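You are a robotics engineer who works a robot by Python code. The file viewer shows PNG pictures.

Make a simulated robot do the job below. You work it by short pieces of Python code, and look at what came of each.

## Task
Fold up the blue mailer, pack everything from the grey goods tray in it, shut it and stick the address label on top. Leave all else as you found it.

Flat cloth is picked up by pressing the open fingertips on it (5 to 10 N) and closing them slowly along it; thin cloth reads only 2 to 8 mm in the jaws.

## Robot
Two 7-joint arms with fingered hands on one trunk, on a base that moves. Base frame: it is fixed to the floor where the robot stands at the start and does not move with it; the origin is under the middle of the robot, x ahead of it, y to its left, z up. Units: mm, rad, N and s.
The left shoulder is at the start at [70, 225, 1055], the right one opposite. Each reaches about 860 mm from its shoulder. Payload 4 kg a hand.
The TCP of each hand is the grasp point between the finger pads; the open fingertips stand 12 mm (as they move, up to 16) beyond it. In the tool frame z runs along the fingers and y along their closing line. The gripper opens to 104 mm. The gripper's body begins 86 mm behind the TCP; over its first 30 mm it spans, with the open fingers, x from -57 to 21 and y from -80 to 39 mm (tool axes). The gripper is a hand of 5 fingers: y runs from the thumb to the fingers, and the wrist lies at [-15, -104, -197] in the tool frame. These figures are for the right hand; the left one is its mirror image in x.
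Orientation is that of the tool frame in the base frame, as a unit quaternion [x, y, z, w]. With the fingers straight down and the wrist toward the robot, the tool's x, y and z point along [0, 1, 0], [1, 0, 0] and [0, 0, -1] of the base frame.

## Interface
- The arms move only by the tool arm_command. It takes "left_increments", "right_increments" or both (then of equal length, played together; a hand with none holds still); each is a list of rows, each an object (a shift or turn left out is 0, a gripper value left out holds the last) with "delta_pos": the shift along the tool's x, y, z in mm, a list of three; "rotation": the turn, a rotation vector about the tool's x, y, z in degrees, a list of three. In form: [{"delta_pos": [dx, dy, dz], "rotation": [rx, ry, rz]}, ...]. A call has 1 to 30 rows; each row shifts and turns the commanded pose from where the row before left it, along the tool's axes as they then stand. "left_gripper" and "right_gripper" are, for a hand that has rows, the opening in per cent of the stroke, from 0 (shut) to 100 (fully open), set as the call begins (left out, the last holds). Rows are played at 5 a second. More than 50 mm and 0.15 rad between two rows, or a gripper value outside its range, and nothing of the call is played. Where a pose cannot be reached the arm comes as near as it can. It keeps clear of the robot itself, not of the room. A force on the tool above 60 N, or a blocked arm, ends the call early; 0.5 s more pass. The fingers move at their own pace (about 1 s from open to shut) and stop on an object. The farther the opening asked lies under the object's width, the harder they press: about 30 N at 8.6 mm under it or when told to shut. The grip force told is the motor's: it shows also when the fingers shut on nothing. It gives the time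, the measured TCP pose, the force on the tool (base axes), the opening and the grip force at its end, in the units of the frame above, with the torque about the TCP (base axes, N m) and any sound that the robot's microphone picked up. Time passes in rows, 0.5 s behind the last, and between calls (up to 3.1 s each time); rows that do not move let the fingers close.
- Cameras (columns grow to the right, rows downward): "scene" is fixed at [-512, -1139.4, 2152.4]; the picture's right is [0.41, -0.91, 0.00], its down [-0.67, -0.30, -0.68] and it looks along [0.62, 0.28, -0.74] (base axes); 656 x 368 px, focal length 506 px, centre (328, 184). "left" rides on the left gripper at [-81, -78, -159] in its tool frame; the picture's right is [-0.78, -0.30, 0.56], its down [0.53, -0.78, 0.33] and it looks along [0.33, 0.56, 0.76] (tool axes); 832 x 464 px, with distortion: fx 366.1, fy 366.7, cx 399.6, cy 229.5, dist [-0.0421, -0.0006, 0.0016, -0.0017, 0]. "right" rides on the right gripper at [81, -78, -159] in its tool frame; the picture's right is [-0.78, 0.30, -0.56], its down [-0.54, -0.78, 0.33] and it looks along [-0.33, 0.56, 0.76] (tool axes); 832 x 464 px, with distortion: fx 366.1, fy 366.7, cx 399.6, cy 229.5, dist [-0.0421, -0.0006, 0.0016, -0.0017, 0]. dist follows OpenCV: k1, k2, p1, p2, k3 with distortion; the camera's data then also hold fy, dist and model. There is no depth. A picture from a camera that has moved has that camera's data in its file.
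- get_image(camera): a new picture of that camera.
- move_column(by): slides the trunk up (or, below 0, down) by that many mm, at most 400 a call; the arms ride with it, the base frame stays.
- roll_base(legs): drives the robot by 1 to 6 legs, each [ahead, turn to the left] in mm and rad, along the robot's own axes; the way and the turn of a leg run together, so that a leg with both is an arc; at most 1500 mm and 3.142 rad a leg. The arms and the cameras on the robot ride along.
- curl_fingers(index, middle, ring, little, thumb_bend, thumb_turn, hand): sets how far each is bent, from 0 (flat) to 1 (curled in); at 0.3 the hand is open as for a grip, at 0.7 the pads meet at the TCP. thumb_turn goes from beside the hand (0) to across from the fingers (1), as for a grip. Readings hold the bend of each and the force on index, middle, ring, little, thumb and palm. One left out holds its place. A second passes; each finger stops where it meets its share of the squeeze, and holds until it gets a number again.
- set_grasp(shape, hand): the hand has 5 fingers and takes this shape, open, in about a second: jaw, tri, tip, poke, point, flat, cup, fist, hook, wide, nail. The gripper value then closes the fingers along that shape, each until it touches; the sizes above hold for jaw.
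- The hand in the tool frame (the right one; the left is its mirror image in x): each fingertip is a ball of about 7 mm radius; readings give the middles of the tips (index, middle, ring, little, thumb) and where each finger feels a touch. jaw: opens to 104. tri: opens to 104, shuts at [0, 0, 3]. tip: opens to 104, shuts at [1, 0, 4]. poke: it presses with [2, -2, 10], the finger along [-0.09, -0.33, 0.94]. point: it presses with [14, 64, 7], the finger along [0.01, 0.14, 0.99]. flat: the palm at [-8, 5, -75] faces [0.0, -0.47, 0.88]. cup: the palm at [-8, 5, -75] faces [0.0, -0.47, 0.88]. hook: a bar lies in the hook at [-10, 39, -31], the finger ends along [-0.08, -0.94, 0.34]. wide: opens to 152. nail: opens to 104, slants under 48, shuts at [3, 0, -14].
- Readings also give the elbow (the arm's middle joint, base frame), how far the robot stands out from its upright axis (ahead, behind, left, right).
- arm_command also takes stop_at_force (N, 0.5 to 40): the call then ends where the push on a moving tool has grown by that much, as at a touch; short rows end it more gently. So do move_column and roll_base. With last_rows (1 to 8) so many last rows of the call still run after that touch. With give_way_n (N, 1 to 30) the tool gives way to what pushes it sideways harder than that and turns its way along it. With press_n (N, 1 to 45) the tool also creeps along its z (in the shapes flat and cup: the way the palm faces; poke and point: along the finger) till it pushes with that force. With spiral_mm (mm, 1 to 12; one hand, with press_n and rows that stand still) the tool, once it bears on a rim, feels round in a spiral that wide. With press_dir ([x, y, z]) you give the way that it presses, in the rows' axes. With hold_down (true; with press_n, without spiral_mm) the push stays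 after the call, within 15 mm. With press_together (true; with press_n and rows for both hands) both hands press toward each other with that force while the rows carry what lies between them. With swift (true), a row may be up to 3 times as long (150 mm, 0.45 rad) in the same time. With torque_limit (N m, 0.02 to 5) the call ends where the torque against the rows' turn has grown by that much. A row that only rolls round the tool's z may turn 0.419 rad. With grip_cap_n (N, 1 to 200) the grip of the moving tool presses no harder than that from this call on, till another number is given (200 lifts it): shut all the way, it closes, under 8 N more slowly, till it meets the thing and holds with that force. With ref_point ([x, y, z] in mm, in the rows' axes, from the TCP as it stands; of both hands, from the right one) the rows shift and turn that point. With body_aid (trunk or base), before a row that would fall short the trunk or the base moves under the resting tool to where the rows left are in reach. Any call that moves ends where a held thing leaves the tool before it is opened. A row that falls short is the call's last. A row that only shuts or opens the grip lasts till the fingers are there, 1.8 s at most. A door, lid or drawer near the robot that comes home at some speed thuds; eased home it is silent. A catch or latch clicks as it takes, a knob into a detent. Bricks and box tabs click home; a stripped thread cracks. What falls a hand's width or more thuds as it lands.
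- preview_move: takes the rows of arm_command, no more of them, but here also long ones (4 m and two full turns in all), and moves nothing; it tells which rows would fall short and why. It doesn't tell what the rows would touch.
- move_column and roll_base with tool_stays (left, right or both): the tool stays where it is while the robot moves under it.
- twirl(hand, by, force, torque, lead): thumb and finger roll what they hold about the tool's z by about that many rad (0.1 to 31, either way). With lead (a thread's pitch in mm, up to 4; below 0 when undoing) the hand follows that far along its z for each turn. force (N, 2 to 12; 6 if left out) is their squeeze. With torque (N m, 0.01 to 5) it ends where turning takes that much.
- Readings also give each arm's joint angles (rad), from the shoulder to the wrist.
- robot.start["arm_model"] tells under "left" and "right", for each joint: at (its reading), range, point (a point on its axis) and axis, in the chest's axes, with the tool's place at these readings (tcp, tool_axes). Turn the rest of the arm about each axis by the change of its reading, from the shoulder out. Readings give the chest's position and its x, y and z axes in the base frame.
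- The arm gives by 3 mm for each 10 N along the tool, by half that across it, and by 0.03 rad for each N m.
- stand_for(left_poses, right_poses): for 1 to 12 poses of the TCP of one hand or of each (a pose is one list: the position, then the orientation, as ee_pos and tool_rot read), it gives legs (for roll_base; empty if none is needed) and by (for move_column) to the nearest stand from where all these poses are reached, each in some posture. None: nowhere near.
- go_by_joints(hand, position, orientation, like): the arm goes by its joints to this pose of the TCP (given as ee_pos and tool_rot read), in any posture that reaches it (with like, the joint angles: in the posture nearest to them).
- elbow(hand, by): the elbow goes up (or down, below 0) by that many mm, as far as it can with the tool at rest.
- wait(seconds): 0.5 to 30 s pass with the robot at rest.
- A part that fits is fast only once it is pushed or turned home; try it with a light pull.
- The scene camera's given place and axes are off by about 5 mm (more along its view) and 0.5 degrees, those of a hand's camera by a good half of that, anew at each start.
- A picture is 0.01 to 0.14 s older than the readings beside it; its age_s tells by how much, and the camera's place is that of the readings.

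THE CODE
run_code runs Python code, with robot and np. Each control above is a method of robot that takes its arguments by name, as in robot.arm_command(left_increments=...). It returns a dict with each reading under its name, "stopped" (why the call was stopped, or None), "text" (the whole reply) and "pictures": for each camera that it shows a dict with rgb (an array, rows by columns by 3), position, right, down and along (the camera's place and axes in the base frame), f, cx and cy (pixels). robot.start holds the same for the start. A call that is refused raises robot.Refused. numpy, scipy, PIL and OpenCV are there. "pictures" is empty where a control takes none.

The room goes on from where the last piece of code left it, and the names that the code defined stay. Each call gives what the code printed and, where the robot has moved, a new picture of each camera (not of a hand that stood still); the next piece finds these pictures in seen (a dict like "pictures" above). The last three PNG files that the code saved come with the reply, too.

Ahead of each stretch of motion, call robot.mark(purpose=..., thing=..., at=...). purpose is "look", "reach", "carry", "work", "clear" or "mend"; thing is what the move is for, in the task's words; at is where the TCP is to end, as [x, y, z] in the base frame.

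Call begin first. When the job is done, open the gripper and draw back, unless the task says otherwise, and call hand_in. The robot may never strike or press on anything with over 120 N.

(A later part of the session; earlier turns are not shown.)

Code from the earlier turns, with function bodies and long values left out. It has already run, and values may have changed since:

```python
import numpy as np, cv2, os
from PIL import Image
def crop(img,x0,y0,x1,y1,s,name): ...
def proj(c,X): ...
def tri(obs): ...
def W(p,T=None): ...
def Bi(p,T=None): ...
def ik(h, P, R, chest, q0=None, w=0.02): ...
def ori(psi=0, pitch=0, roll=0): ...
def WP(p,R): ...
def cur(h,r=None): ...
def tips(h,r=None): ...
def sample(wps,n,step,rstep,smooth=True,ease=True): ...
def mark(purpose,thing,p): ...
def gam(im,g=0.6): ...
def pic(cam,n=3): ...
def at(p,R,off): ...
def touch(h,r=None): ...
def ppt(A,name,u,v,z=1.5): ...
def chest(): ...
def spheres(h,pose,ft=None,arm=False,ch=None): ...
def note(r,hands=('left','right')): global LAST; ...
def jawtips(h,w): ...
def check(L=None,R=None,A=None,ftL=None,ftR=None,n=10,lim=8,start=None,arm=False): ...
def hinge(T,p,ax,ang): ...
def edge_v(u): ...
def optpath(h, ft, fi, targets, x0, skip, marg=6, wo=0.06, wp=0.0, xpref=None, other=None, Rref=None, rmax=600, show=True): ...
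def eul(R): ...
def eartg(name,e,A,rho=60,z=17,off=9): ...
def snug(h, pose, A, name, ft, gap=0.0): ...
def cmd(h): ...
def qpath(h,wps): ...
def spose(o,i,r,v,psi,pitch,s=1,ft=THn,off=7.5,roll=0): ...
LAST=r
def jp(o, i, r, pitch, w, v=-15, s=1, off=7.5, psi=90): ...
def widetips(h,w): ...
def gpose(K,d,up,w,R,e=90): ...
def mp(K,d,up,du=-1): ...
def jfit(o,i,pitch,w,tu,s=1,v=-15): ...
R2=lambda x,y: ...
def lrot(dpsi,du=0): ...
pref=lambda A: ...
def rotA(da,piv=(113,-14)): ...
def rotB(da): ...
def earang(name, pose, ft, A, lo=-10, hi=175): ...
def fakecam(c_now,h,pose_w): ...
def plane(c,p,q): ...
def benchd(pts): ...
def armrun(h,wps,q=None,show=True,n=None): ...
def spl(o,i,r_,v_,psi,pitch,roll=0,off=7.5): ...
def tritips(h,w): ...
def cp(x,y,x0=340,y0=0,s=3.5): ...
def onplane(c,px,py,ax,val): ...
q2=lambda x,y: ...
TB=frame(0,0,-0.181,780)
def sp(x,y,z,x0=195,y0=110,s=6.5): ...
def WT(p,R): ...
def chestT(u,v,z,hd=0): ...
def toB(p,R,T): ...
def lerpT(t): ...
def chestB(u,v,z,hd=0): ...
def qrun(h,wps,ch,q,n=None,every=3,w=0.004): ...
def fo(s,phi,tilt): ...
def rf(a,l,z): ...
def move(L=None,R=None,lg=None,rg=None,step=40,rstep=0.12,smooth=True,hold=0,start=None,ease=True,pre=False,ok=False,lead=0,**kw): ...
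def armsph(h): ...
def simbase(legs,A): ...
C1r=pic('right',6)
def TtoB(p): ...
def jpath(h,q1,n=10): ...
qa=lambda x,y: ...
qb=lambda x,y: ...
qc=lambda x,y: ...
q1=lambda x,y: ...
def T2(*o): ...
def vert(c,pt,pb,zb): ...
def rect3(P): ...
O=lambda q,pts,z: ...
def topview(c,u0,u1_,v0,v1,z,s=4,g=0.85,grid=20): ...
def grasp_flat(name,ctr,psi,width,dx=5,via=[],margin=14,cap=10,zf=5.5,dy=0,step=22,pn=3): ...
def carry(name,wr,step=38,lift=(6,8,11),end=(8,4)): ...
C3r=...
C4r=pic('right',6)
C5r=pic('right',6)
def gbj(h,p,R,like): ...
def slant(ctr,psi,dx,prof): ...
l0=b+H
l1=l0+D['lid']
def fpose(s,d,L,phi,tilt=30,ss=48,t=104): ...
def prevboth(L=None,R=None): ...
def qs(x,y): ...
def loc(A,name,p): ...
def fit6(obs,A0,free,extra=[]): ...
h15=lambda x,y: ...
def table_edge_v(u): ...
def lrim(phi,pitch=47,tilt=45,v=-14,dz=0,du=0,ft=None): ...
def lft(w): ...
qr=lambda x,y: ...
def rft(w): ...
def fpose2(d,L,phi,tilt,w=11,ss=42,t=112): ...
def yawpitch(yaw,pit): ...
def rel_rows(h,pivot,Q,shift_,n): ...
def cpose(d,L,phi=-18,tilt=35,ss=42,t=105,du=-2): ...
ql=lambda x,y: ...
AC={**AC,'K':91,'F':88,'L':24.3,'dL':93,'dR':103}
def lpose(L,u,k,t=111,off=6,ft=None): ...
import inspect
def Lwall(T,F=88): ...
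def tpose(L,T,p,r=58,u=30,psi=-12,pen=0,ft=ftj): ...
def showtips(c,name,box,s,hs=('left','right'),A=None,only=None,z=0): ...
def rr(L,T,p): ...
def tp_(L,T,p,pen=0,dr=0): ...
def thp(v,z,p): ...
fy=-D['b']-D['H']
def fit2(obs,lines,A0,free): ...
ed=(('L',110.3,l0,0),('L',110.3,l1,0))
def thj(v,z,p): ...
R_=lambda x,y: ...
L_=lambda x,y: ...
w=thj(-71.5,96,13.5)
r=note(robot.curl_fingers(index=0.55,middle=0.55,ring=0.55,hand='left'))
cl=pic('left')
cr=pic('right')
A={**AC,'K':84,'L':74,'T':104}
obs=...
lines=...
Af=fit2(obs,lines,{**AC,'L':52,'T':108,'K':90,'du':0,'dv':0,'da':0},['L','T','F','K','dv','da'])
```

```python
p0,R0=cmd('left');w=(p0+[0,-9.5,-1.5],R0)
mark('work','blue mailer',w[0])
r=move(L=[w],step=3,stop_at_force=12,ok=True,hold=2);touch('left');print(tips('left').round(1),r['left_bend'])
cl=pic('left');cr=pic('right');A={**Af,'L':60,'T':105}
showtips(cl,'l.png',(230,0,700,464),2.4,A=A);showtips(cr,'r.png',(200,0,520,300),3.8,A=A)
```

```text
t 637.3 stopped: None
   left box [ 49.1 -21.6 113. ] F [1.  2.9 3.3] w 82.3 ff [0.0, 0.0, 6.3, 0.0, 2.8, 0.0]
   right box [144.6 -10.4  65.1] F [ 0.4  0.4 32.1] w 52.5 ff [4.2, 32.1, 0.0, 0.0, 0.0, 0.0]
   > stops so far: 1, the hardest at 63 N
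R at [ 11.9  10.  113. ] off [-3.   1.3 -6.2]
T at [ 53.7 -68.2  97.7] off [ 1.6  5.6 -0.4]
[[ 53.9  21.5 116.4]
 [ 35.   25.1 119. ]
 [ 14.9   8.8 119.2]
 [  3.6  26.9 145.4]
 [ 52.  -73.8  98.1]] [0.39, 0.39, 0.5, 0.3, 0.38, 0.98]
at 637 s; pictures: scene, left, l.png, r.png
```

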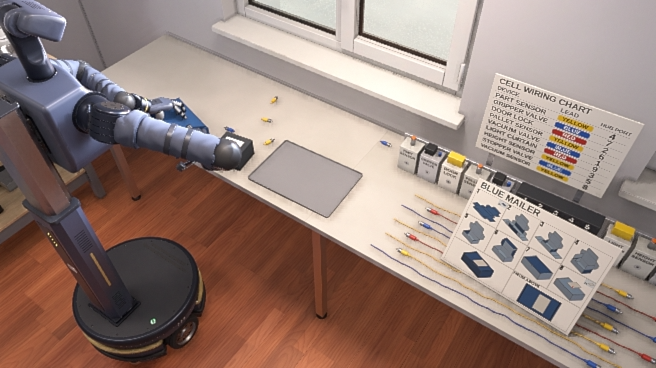

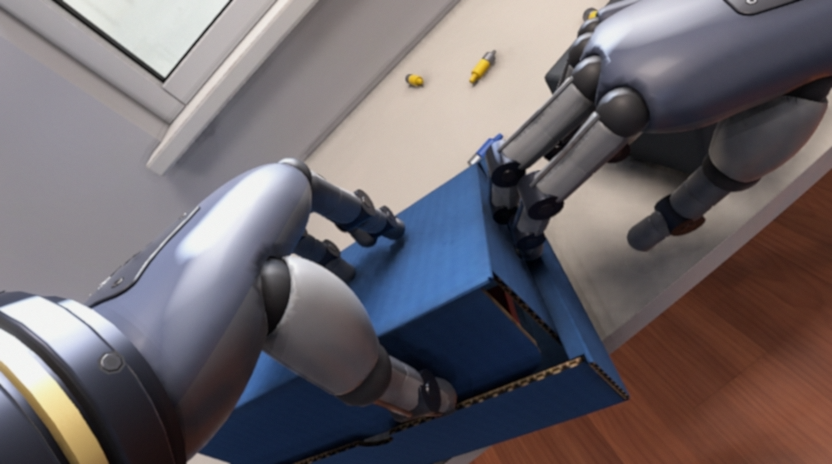

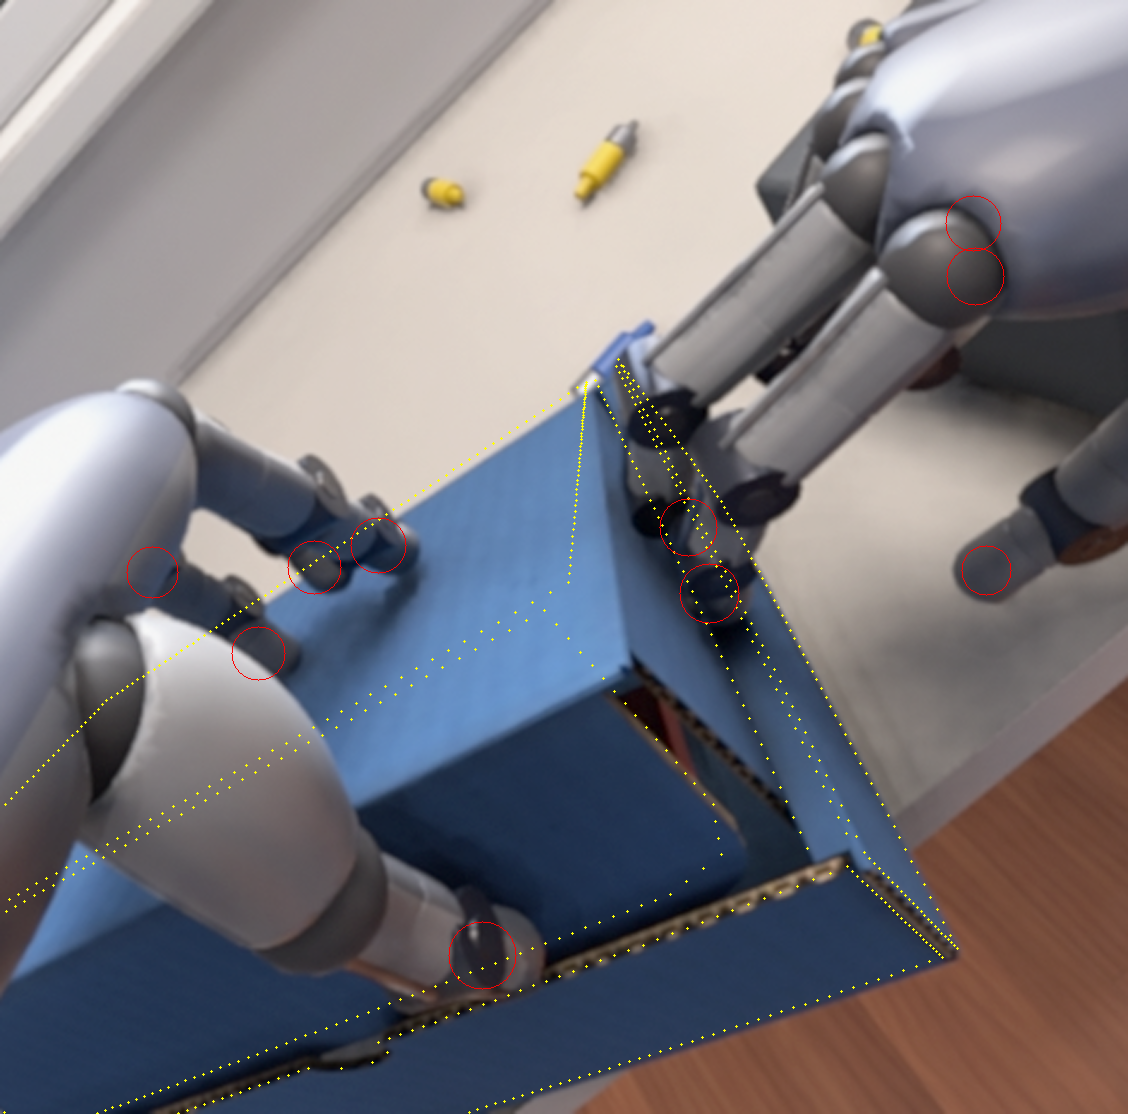

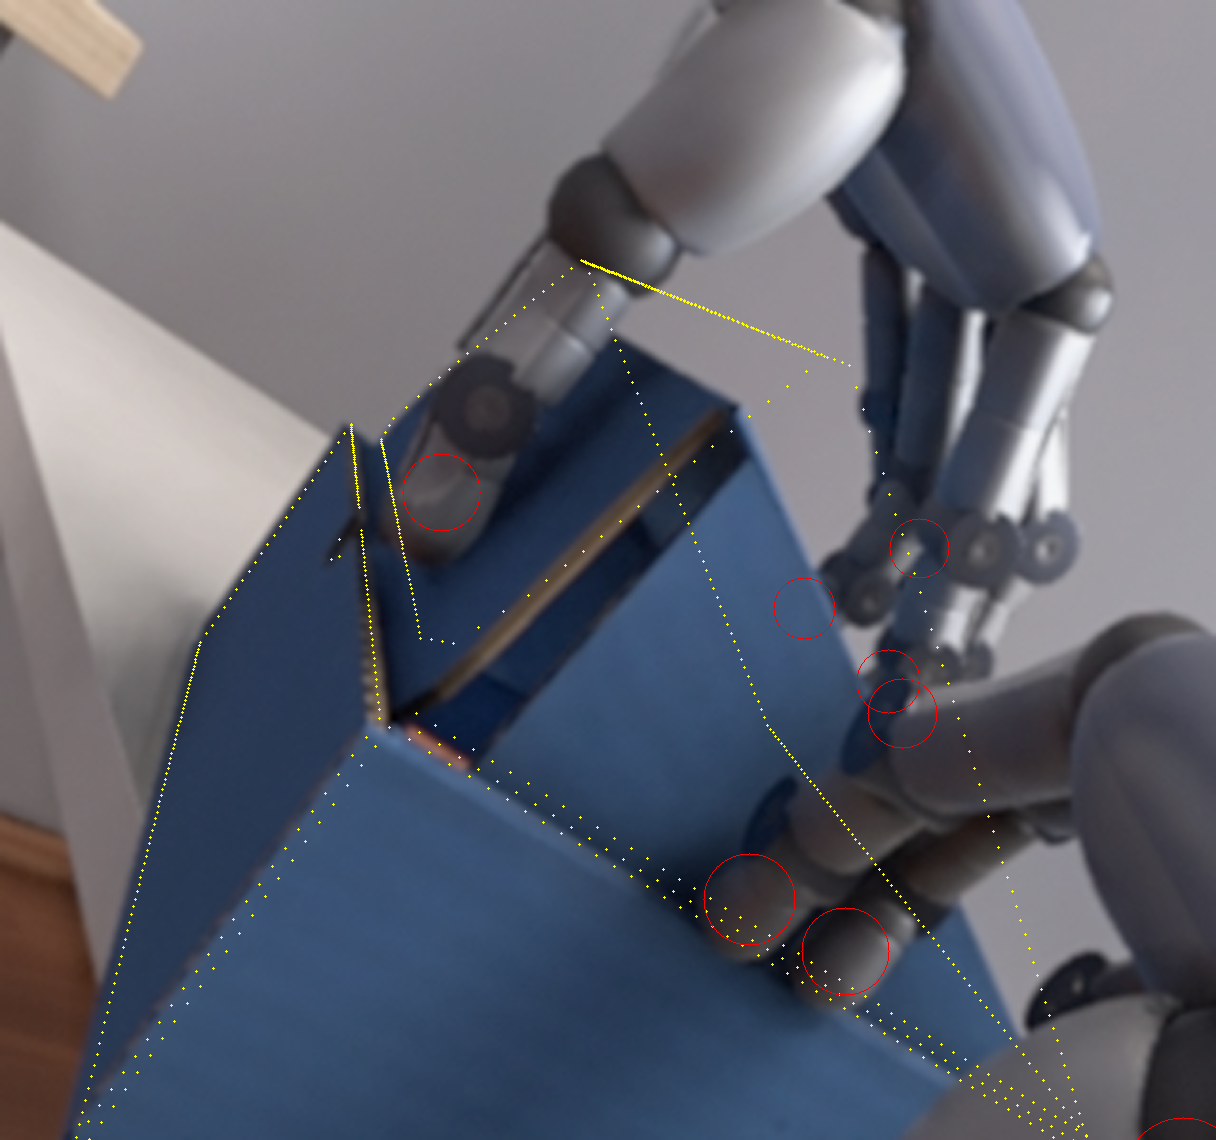

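```python
p0,R0=cmd('left');print(p0.round(1))
WF=[(p0+[0,-4,-3.5],R0),(p0+[-1,-12,-6],R0),(p0+[-3,-22,-10],R0),(p0+[-5,-33,-18],R0),(p0+[-7,-42,-28],R0)]
if move(L=WF,step=6,pre=True):
    mark('work','blue mailer',WF[-1][0])
    r=move(L=WF,step=5,stop_at_force=15,ok=True);touch('left');touch('right');print(tips('left').round(1),r['left_bend'])
    cl=pic('left');cr=pic('right');A={**Af,'L':88,'T':91}
    showtips(cl,'l.png',(230,0,700,464),2.4,A=A);showtips(cr,'r.png',(170,40,520,340),3.5,A=A)
```

```text
[ 48.7 -22.4 111.2]
9 rows: ['every row is in reach']
t 638.9 stopped: stopped in row 5 (left hand): the held thing left the tool; the commanded pose is now the measured one
   left box [ 46.7 -33.7 103.8] F [ 0.2 -0.4  0.2] w 77.5 ff [0.0, 0.0, 0.0, 0.0, 0.1, 0.0]
   right box [143.3 -11.1  65.9] F [ 0.5 -0.2 32.3] w 52.3 ff [4.6, 28.1, 0.0, 0.0, 0.0, 0.0]
   > stops so far: 1, the hardest at 63 N
no touch
I at [114.7 -16.5  80.3] off [ 0.3 -1.1 -4. ]
M at [112.7   2.1  79.8] off [-4.3 -0.2 -6.5]
[[ 51.1   9.4 106.9]
 [ 32.2  12.8 109.4]
 [ 15.1 -18.4 108.2]
 [ -1.   14.  135.8]
 [ 49.8 -81.2  88.7]] [0.39, 0.39, 0.62, 0.3, 0.39, 0.98]
at 639 s; pictures: scene, left, l.png, r.png
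```

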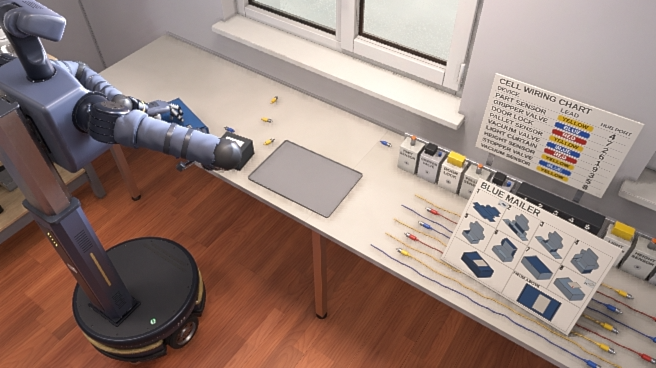

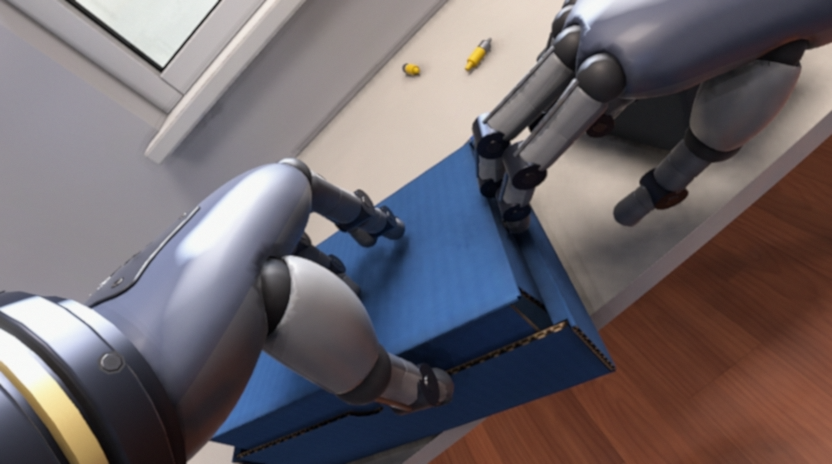

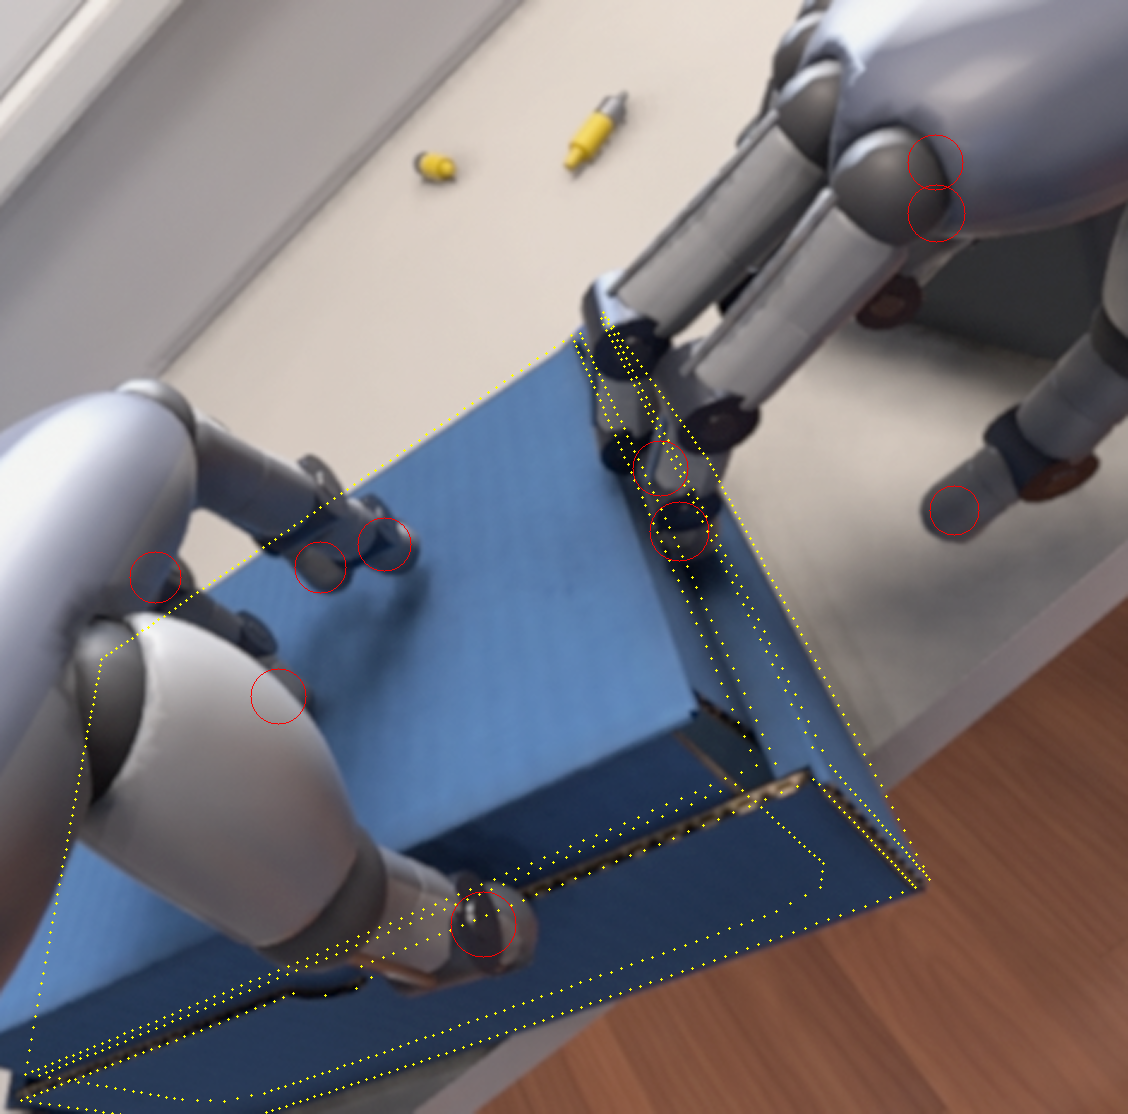

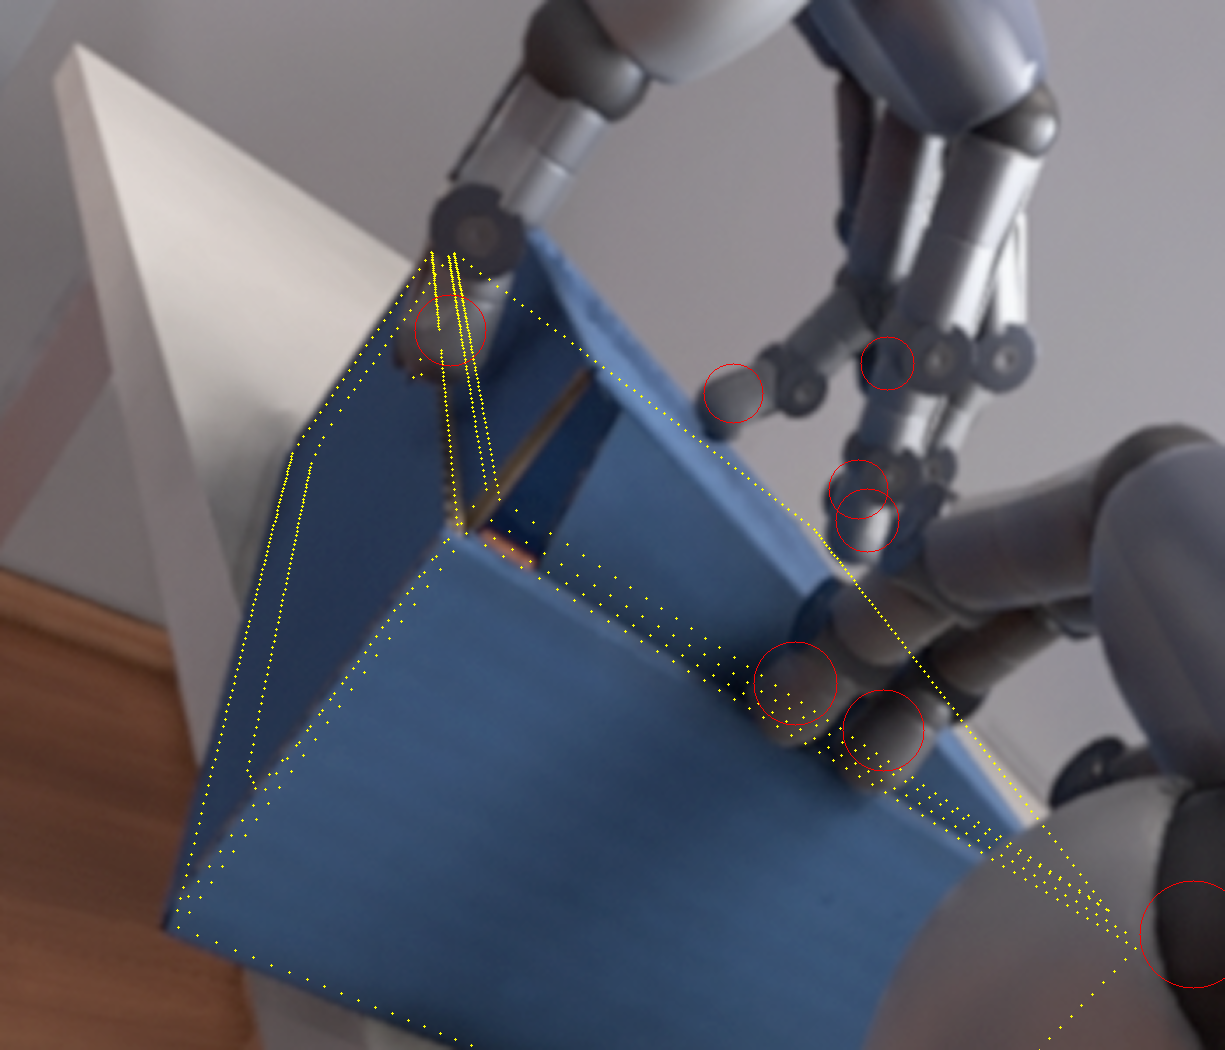

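```python
p0,R0=cmd('left');print(p0.round(1))
WG=[(p0+[-2,-14,1],R0),(p0+[-6,-34,-4],R0),(p0+[-11,-52,-13],R0),(p0+[-14,-59,-23],R0),(p0+[-14,-60,-31],R0)]
if move(L=WG,step=8,pre=True):
    mark('work','blue mailer',WG[-1][0])
    r=move(L=WG,lg=90,step=6,stop_at_force=12,ok=True);touch('left');touch('right');print(tips('left').round(1),r['left_bend'])
    cl=pic('left');cr=pic('right');A={**Af,'L':89.5,'T':90}
    showtips(cl,'l.png',(230,0,700,464),2.4,A=A);showtips(cr,'r.png',(170,40,520,340),3.5,A=A)
```

```text
[ 46.7 -33.7 103.8]
10 rows: ['every row is in reach']
t 642.5 stopped: None
   left box [ 33.  -94.4  74.7] F [1.  1.5 4. ] w 93.5 ff [0.1, 3.5, 0.0, 0.1, 0.0, 0.0]
   right box [145.1 -11.1  65.9] F [ 1.1  0.3 31.8] w 52.5 ff [3.4, 29.0, 0.0, 0.1, 0.0, 0.0]
   > stops so far: 1, the hardest at 63 N
M at [ 22.8 -38.   77.2] off [ 3.3  4.2 -7. ]
I at [116.3 -15.1  80.5] off [ 0.   0.2 -3.9]
M at [113.9  -0.2  78.9] off [-5.  -2.6 -7.4]
[[  36.6  -40.6   83.3]
 [  19.5  -42.2   84.2]
 [   2.7  -43.6   88.4]
 [ -12.8  -48.3  105. ]
 [  35.8 -147.1   59.4]] [0.33, 0.34, 0.34, 0.34, 0.35, 0.98]
at 642 s; pictures: scene, left, l.png, r.png
```

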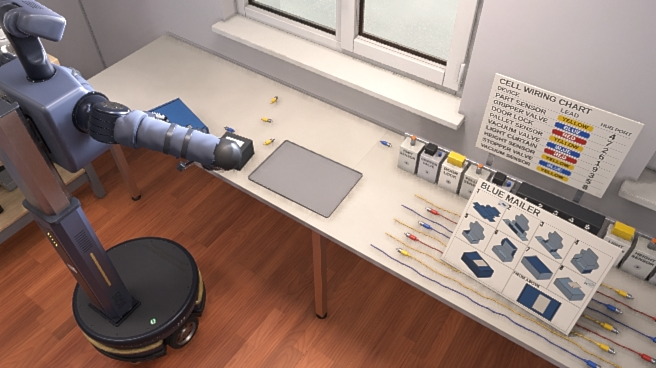

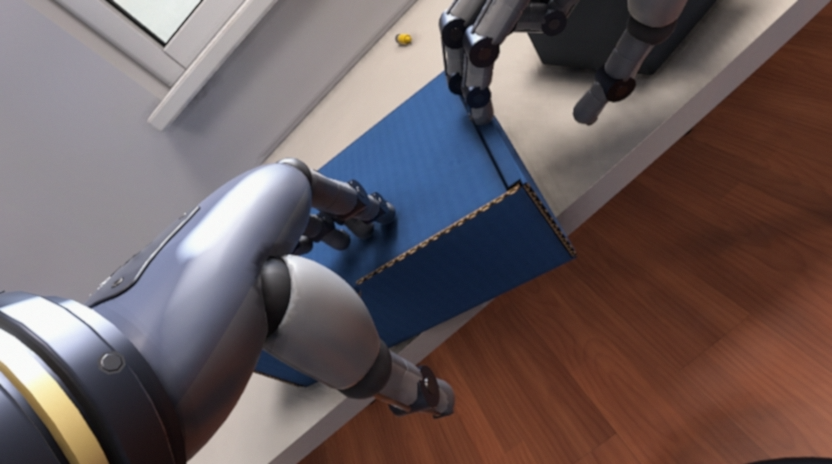

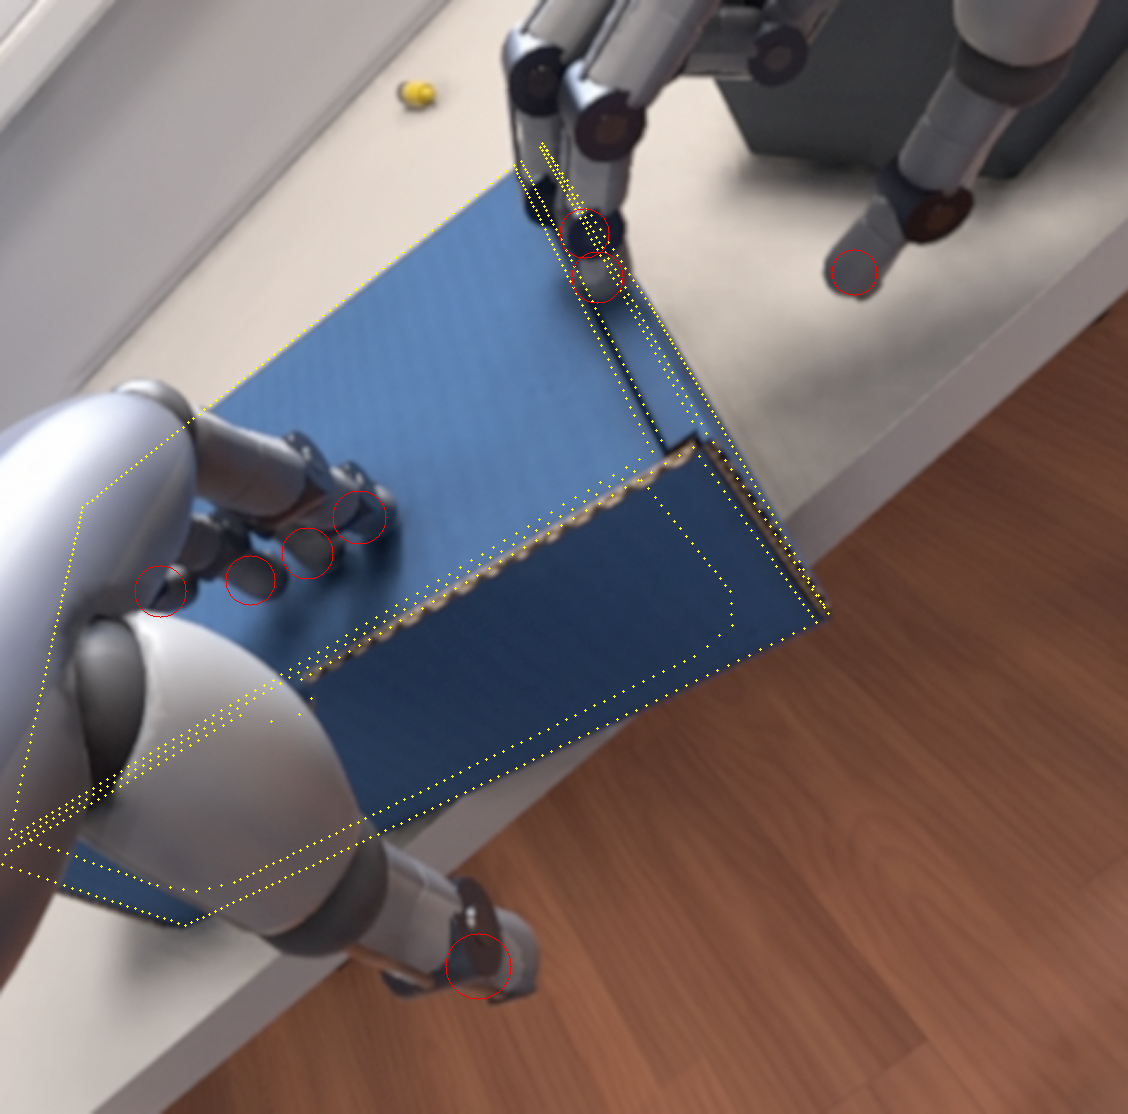

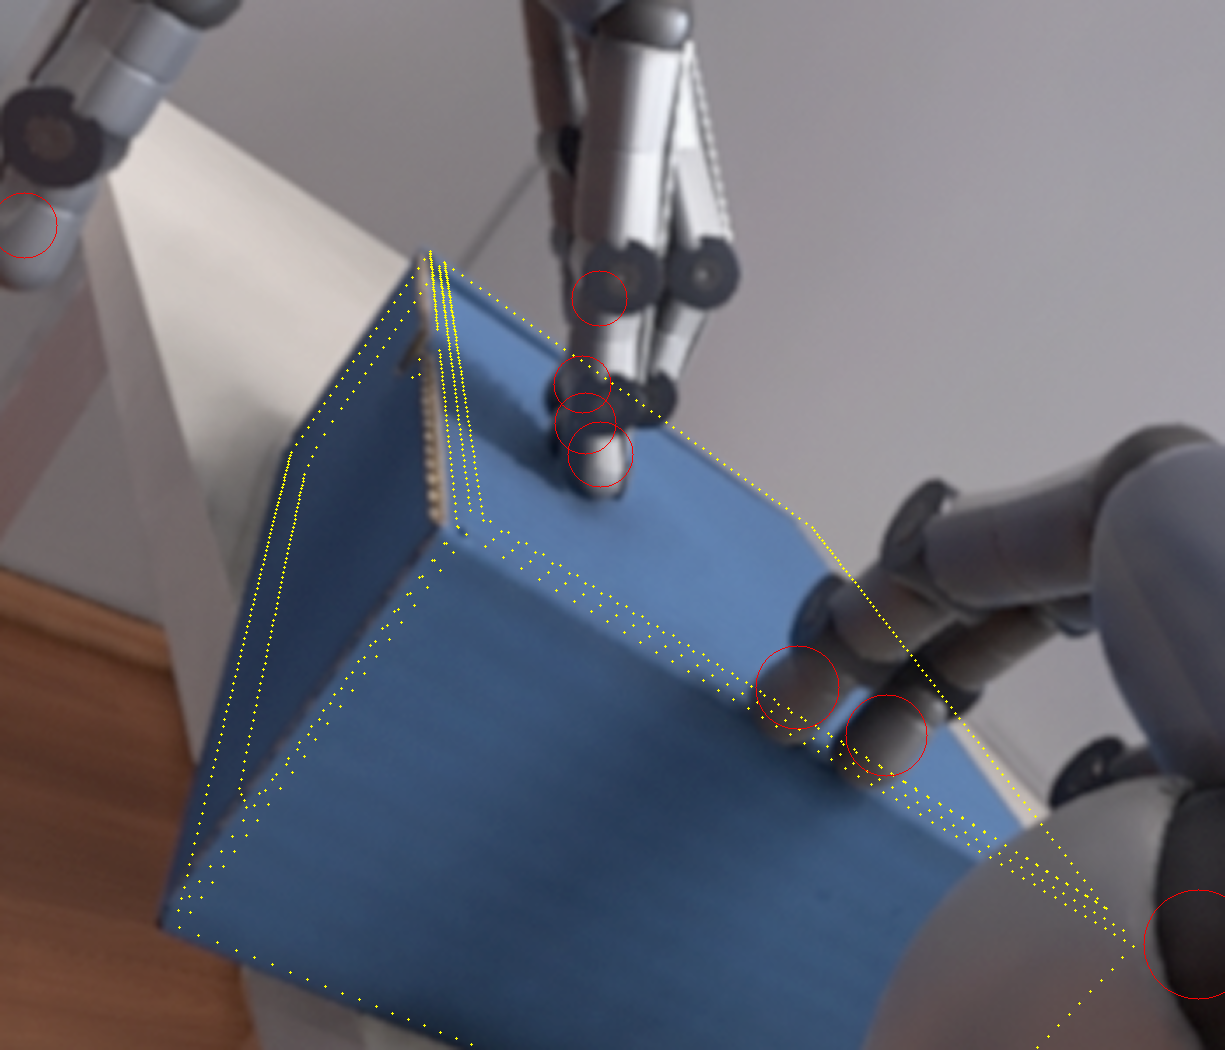

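```python
AC.update(K=90.7,F=89,L=90.5,T=90)
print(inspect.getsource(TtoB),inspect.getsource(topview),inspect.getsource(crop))
LT=np.array([[75,566,71],[153,574,71],[131,693,71],[54,683,71.]])
ims=[]
for n in ('C1r','C3r','C4r','C5r'):
    c=globals()[n];pp=proj(c,W(LT,TB));print(n,Bi(c['position'],TB).round(),pp.round().tolist())
    x0,y0=np.maximum(pp.min(0)-45,0).astype(int);x1,y1=np.minimum(pp.max(0)+45,[832,464]).astype(int)
    im=gam(c['rgb'],0.8)[y0:y1,x0:x1];s=700/max(im.shape[:2]);im=cv2.resize(im,None,fx=s,fy=s,interpolation=cv2.INTER_CUBIC);print('  ',x0,y0,round(s,3))
    cv=np.zeros((700,700,3),np.uint8);cv[:im.shape[0],:im.shape[1]]=im[:700,:700];ims.append(cv)
Image.fromarray(np.vstack([np.hstack(ims[:2]),np.hstack(ims[2:])])).save('a.png')
```

```text
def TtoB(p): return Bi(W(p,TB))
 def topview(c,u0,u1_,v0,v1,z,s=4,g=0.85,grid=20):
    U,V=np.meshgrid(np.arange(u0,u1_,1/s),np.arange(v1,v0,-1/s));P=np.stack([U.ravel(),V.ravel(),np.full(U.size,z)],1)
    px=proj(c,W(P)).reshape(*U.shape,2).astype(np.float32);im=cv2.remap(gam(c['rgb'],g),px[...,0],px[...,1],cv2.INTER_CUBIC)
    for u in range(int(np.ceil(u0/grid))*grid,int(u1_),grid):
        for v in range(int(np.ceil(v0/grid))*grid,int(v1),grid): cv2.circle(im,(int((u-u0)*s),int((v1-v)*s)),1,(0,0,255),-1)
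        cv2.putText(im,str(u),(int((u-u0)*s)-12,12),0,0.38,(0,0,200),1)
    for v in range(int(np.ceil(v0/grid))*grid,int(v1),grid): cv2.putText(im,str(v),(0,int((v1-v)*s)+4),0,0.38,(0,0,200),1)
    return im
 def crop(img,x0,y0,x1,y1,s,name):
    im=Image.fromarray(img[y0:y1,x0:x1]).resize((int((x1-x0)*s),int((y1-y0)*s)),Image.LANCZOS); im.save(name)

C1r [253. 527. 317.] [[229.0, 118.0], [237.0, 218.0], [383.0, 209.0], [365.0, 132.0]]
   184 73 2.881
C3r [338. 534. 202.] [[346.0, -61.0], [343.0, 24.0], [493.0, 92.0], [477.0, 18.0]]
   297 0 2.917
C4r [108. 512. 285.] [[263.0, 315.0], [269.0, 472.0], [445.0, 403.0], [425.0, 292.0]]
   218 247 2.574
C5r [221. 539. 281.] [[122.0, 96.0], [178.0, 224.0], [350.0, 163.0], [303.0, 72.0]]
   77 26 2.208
at 642 s; pictures: a.png
```

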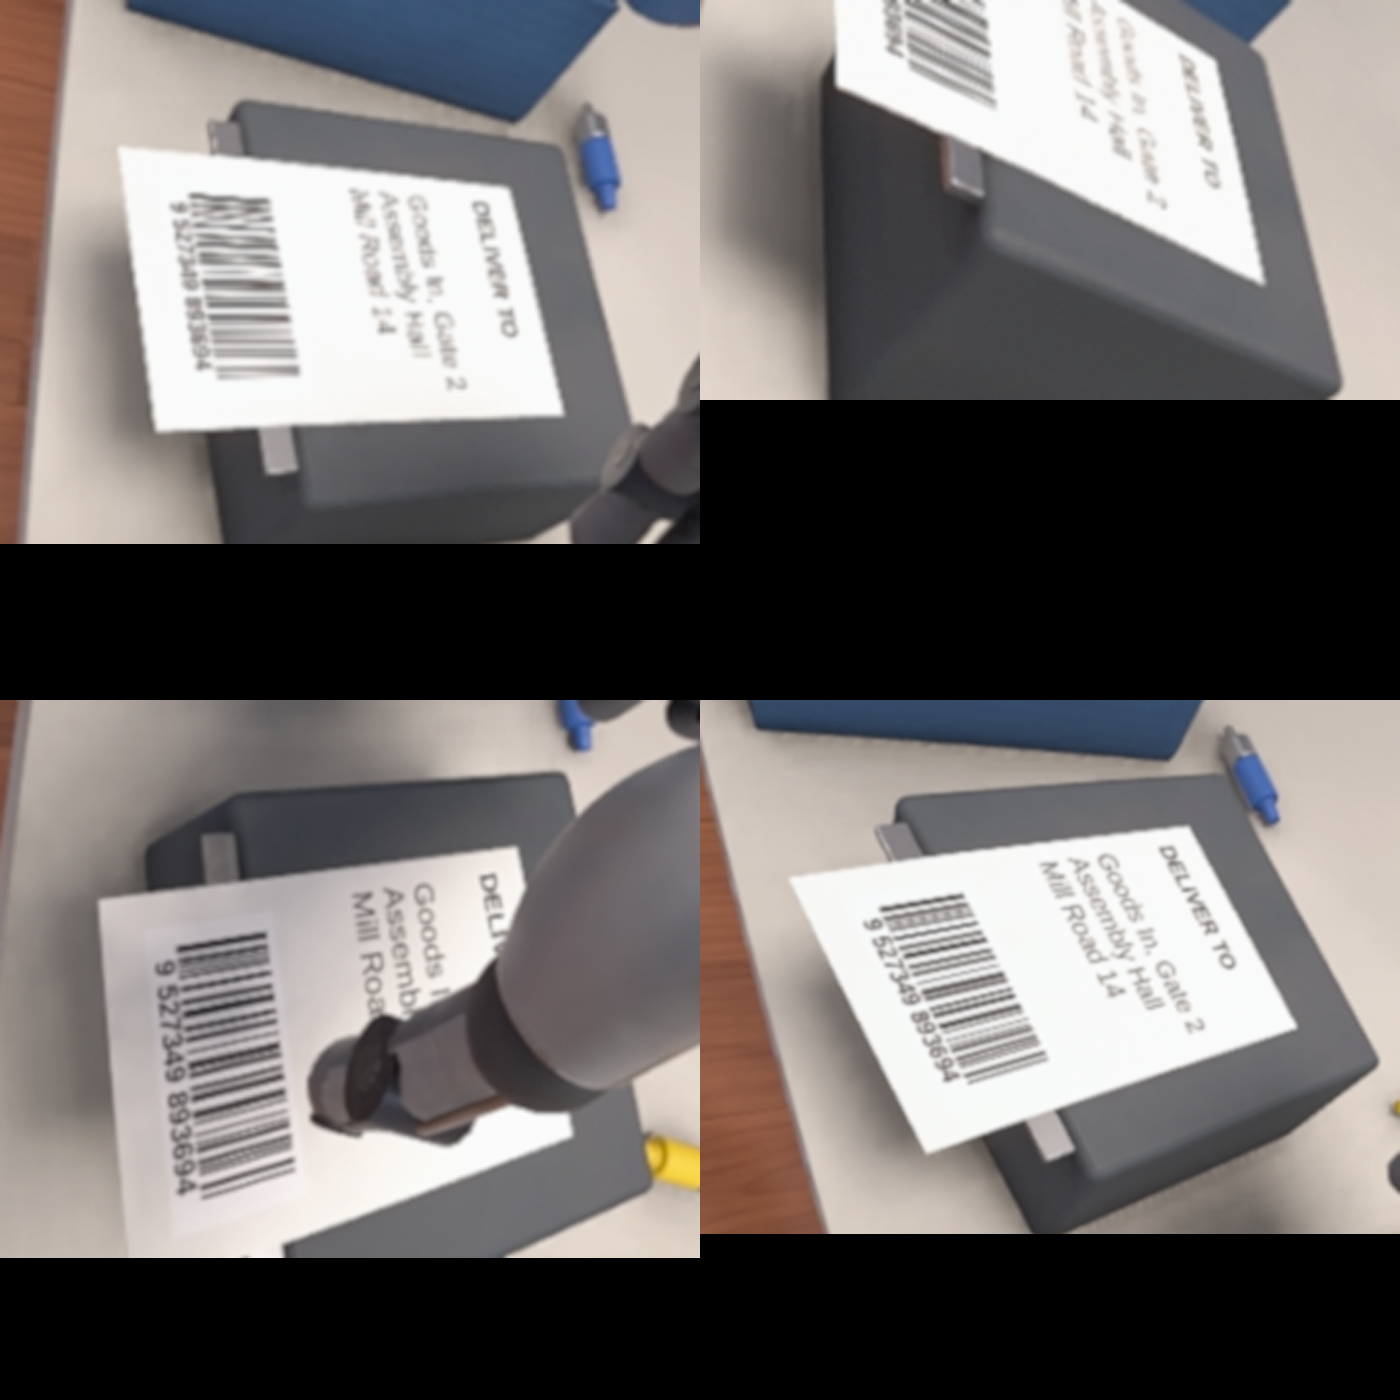

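```python
c1=lambda x,y:(C1r,cp(x,y,184,73,2.881));c3=lambda x,y:(C3r,cp(x-700,y,297,0,2.917));c4=lambda x,y:(C4r,cp(x,y-700,218,247,2.574));c5=lambda x,y:(C5r,cp(x-700,y-700,77,26,2.208))
PT={'FL':[c1(119,147),c4(98,899),c5(790,879)],'FR':[c1(156,432),c3(836,88),c5(926,1153)],'BR':[c1(564,414),c3(1265,284),c4(573,1137),c5(1297,1028)],'BL':[c1(511,186),c3(1217,57),c4(518,847),c5(1188,825)],
'dFR':[c1(303,503),c3(988,240),c5(1088,1175)],'dBR':[c3(1338,385),c4(648,1185),c5(1377,1065)],'dFL':[c1(235,102),c4(233,797),c5(898,800)],'dBL':[c1(560,150),c3(1258,52),c4(565,773),c5(1222,775)],
'barR':[c1(281,473),c3(965,193),c5(1058,1157)],'barL':[c1(223,123),c4(217,834),c5(893,825)],'baseFL':[c4(147,852),c1(205,165)]}
LW={}
for k,o in PT.items():
    X,e=tri([(c,*p) for c,p in o]);LW[k]=X;print(k,Bi(X,TB).round(1),np.round(e,1),'box',Bi(X).round())
for a,b in(('FL','FR'),('BL','BR'),('FL','BL'),('FR','BR'),('dFL','dFR'),('dFR','dBR')):
    d=Bi(LW[b],TB)-Bi(LW[a],TB);print(a,b,np.linalg.norm(d).round(1),'yaw',np.degrees(np.arctan2(d[1],d[0])).round(1),'slope',np.degrees(np.arcsin(d[2]/np.linalg.norm(d))).round(1))
```

```text
FL [ 79.7 563.   68.9] [0.8 0.2 0.7] box [259.   7.  69.]
FR [156.5 574.5  70.4] [0.4 0.6 0.9] box [329.  40.  70.]
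BR [139.1 688.   71.4] [0.7 0.9 0.4 1.2] box [281. 144.  71.]
BL [ 63.2 676.2  72.1] [0.9 0.9 0.6 1.2] box [211. 111.  72.]
dFR [170.7 610.4  67.9] [0.2 1.3 1.4] box [333.  78.  68.]
dBR [155.2 715.6  68.5] [1.  1.  1.4] box [289. 175.  69.]
dFL [ 54.3 593.   66.8] [0.1 0.2 0.3] box [226.  29.  67.]
dBL [ 39.4 698.6  68.9] [1.3 0.9 0.8 0.7] box [182. 126.  69.]
barR [164.3 603.8  70.1] [0.7 0.7 1.3] box [329.  70.  70.]
barL [ 63.8 589.2  68.6] [0.3 0.2 0.2] box [236.  28.  69.]
baseFL [ 64.1 584.8  46. ] [5.4 5.4] box [238.  23.  46.]
FL FR 77.7 yaw 8.5 slope 1.1
BL BR 76.8 yaw 8.8 slope -0.6
FL BL 114.4 yaw 98.3 slope 1.6
FR BR 114.8 yaw 98.7 slope 0.5
dFL dFR 117.6 yaw 8.5 slope 0.5
dFR dBR 106.4 yaw 98.4 slope 0.3
at 642 s; pictures: none, as the robot has not moved
```

```python
LFc=Bi((LW['FL']+LW['FR'])/2);LBc=Bi((LW['BL']+LW['BR'])/2);dl=(LBc-LFc);dl[2]=0;dl/=np.linalg.norm(dl);psiL=np.degrees(np.arctan2(-dl[0],dl[1]));print(LFc.round(1),dl.round(3),round(psiL,1))
q0=np.array(LAST['right_joint angles']);ch=chest();print(ch if not isinstance(ch,tuple) else ch[0])
rng=np.random.default_rng(0)
def sols(h,p,R,ch,n=25):
    out=[];rg=np.array(robot.start['arm_model'][h]['range'])
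    for i in range(n):
        q=np.array([0.3,0.6,-0.8,1.8,0,0,0])+rng.uniform(-1,1,7)*[0.8,0.4,0.8,0.4,2.5,1.6,2.5];q=np.clip(q,rg[:,0],rg[:,1])
        q,e1,e2,pts=ik(h,*WP(p,R),ch,q,w=0.004)
        if e1<1.5 and e2<1 and not any(np.abs(q-o[0]).max()<0.45 for o in out): out.append((q,Bi(pts[3]),Bi(pts[5])))
    for q,e,w in out: print('   ',q.round(2),'elb',e.round(),'wr',w.round())
for pit in (70,80):
    print('pick',pit);sols('right',LFc+dl*7,ori(psiL,pit,0),ch)
print('place');sols('right',np.array([-5,-20,122.]),ori(13,69,0),ch)
```

```text
[294.2  23.3  69.7] [-0.42   0.908  0.   ] 24.8
203.8
pick 70
    [-0.06  1.03 -1.17  1.79  1.31  1.37 -0.66] elb [ 607. -211.  264.] wr [ 398. -165.   39.]
    [-0.57  0.67 -0.35  1.79  0.8   0.92 -0.38] elb [ 573. -349.  218.] wr [ 398. -165.   39.]
    [-0.54 -0.14  0.4   1.79  2.47 -0.85 -2.38] elb [ 354. -448.  160.] wr [ 398. -165.   39.]
    [-0.1   1.02 -1.12  1.79 -1.84 -1.34  2.49] elb [ 607. -217.  262.] wr [ 398. -165.   39.]
pick 80
    [-0.39  0.74 -0.6   1.62  0.85  1.24 -0.4 ] elb [ 572. -302.  210.] wr [ 394. -157.    1.]
    [-0.55  0.32 -0.06  1.62  0.23  0.99  0.05] elb [ 487. -399.  172.] wr [ 394. -157.    1.]
    [-0.35  0.78 -0.68  1.62 -2.23 -1.28  2.71] elb [ 578. -287.  215.] wr [ 394. -157.    1.]
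    [-0.46 -0.16  0.44  1.62 -0.56  1.08  0.64] elb [ 342. -425.  148.] wr [ 394. -157.    1.]
    [-0.44 -0.19  0.48  1.62  2.53 -1.1  -2.46] elb [ 331. -423.  148.] wr [ 394. -157.    1.]
    [-0.05  0.93 -1.16  1.62 -1.97 -1.51  2.58] elb [ 587. -216.  237.] wr [ 394. -157.    1.]
place
    [ 0.05  0.15 -1.2   1.68 -1.76 -1.29  1.68] elb [ 368. -257.  121.] wr [  59. -233.   95.]
    [ 0.05  0.15 -1.19  1.68  1.37  1.29 -1.46] elb [ 368. -258.  121.] wr [  60. -233.   95.]
    [-0.31 -0.1  -0.75  1.68  0.86  0.87 -1.23] elb [ 327. -386.  134.] wr [  60. -233.   95.]
at 642 s; pictures: none, as the robot has not moved
```

```python
RL=ori(psiL,78,0)
pre=(LFc-dl*32+[0,0,1],RL)
p0,R0=cur('right')
WR=[(p0+[5,-3,20],R0),(np.array([190,-45,100.]),ori(64,48,0)),(np.array([270,-48,88.]),ori(40,67,0)),pre]
pl,Rl=cmd('left')
ft90=jawtips('left',93.6)
def thk(u,v,z,p,psi=3): return at((u,v,z),ori(psi,p,0),ft90[4])
WL=[(pl+[4,2,13],Rl),thk(62,-122,56,25),thk(75,-98,47,30),thk(75,-70,46,30),thk(75,-40,46,30)]
# clearance of the right hand from label and dispenser
def lab_clear(h,pose,ft):
    P,r,tg=spheres(h,pose,ft);el=np.array([dl[1],-dl[0],0]);Q=np.stack([(P-LFc)@el,(P-LFc)@dl,P[:,2]],1)
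    def bx(lo,hi): return np.linalg.norm(np.maximum(np.maximum(np.array(lo)-Q,Q-np.array(hi)),0),axis=1)-r
    a=bx([-38.5,0,69.5],[38.5,115,71]);b=bx([-59,33,0],[59,140,69]);c=bx([-51,24,64],[51,33,70])
    Pt=Bi(W(P),TB);t=np.where(Pt[:,1]>555,Pt[:,2],np.hypot(np.maximum(Pt[:,2],0)+np.maximum(-35-Pt[:,2],0),555-Pt[:,1]))-r
    return ' '.join('%s:%s %.0f'%(n,tg[d.argmin()],d.min()) for n,d in(('label',a),('disp',b),('bar',c),('table',t)))
P,Rs=sample([cur('right')]+WR,12,40,0.12)
for i in range(13): print(P[i].round(),lab_clear('right',(P[i],Rs[i]),rft(50)))
check(L=WL[:3],R=WR,A=AC,ftL=ft90,ftR=rft(50),n=8,lim=8)
qrun('right',[cur('right')]+WR,chest(),np.array(LAST['right_joint angles']),n=12,every=2)
move(L=WL,R=WR,step=22,rstep=0.08,pre=True)
```

```text
[145. -11.  66.] label:wrist 26 disp:T 39 bar:T 37 table:Ttip 35
[152. -15.  87.] label:T 44 disp:T 49 bar:T 48 table:Ttip 56
[162. -25.  94.] label:T 53 disp:T 60 bar:T 59 table:Ttip 62
[176. -38.  99.] label:T 65 disp:T 72 bar:T 71 table:Ttip 70
[192. -45. 100.] label:T 68 disp:Ttip 76 bar:Ttip 75 table:Ttip 75
[209. -46.  99.] label:Ttip 64 disp:Ttip 76 bar:Ttip 72 table:Ttip 75
[228. -47.  97.] label:Ttip 58 disp:Mtip 71 bar:Mtip 69 table:Ttip 75
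[246. -48.  93.] label:Ttip 56 disp:Mtip 70 bar:Mtip 65 table:Ttip 74
[263. -48.  90.] label:Mtip 52 disp:Mtip 75 bar:Mtip 67 table:Ttip 74
[277. -46.  86.] label:Mtip 52 disp:Mtip 78 bar:Mtip 70 table:Ttip 71
[289. -35.  81.] label:Mtip 47 disp:Mtip 74 bar:Mtip 66 table:Ttip 61
[299. -20.  76.] label:Mtip 39 disp:Mtip 65 bar:Mtip 57 table:Ttip 48
[308.  -6.  71.] label:Itip 30 disp:Itip 56 bar:Itip 48 table:Ttip 37
  [145. -11.  66.] [ 1.15  1.07 -2.17  1.92 -2.06 -0.58  2.97] 0 0 elb [567. -59. 368.] wr [354. -32. 143.]
  [167. -30.  96.] [ 0.83  1.24 -1.85  2.09 -1.99 -0.54  2.79] 0 0 elb [ 611. -114.  361.] wr [374. -80. 163.]
  [196. -45. 100.] [ 0.38  1.3  -1.54  2.14 -1.91 -0.71  2.6 ] 0 0 elb [ 631. -157.  350.] wr [ 395. -134.  149.]
  [228. -47.  97.] [ 0.2   1.28 -1.48  2.08 -1.94 -1.    2.54] 0 0 elb [ 633. -173.  337.] wr [ 414. -170.  118.]
  [259. -48.  91.] [ 0.05  1.21 -1.43  1.98 -1.97 -1.26  2.52] 0 0 elb [ 630. -190.  315.] wr [ 424. -199.   83.]
  [285. -40.  83.] [-0.08  1.11 -1.31  1.86 -1.99 -1.44  2.51] 0 0 elb [ 621. -211.  286.] wr [ 422. -213.   48.]
  [308.  -6.  71.] [-0.16  0.98 -1.14  1.69 -1.99 -1.54  2.55] 0 0 elb [ 603. -232.  251.] wr [ 411. -194.    9.]
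17 rows: ['every row is in reach']
at 642 s; pictures: scene
```

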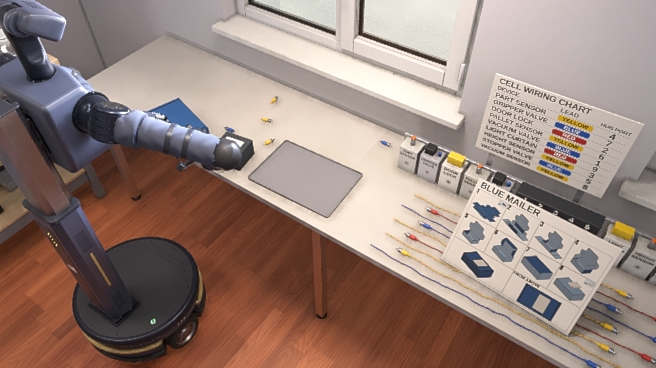

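```python
mark('reach','address label',pre[0])
r=move(L=WL,R=WR,step=20,rstep=0.075,ok=True);touch('left');print(tips('left').round(1),tips('right').round(1))
cl=pic('left');cr=pic('right');cs=pic('scene')
Image.fromarray(cv2.resize(gam(cl['rgb'],0.75),None,fx=1.6,fy=1.6,interpolation=cv2.INTER_CUBIC)).save('l.png')
im=cv2.resize(gam(cr['rgb'],0.75),None,fx=1.6,fy=1.6,interpolation=cv2.INTER_CUBIC)
for k in('FL','FR','barR','barL','dFL','dFR'):
    u,v=(proj(cr,LW[k][None])[0]+.5)*1.6-.5;cv2.circle(im,(int(u),int(v)),3,(255,0,0),1)
Image.fromarray(im).save('r.png')
Image.fromarray(cv2.resize(gam(cs['rgb'],0.75)[60:220,100:300],None,fx=6,fy=6,interpolation=cv2.INTER_CUBIC)).save('s.png')
```

```text
t 647.3 stopped: None
   left box [72.1  5.5 76.2] F [ 0.4 -0.8 -0.3] w 94.8 ff [0.1, 0.0, 0.0, 0.1, 0.0, 0.0]
   right box [316.1  -3.9  72.4] F [0.  0.  1.1] w 51.2 ff [0.0, 0.1, 0.0, 0.0, 0.0, 0.0]
   > stops so far: 1, the hardest at 63 N
no touch
[[ 76.   55.   99.2]
 [ 58.8  53.6  99.2]
 [ 42.1  50.9 103.2]
 [ 26.5  41.9 118. ]
 [ 74.8 -39.6  47. ]] [[303.3   0.  102.4]
 [318.3  10.3 103.8]
 [362.6 -44.4  79.2]
 [374.6 -44.6  79.2]
 [319.1  -8.4  38. ]]
at 647 s; pictures: scene, right, left, l.png, r.png, s.png
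```

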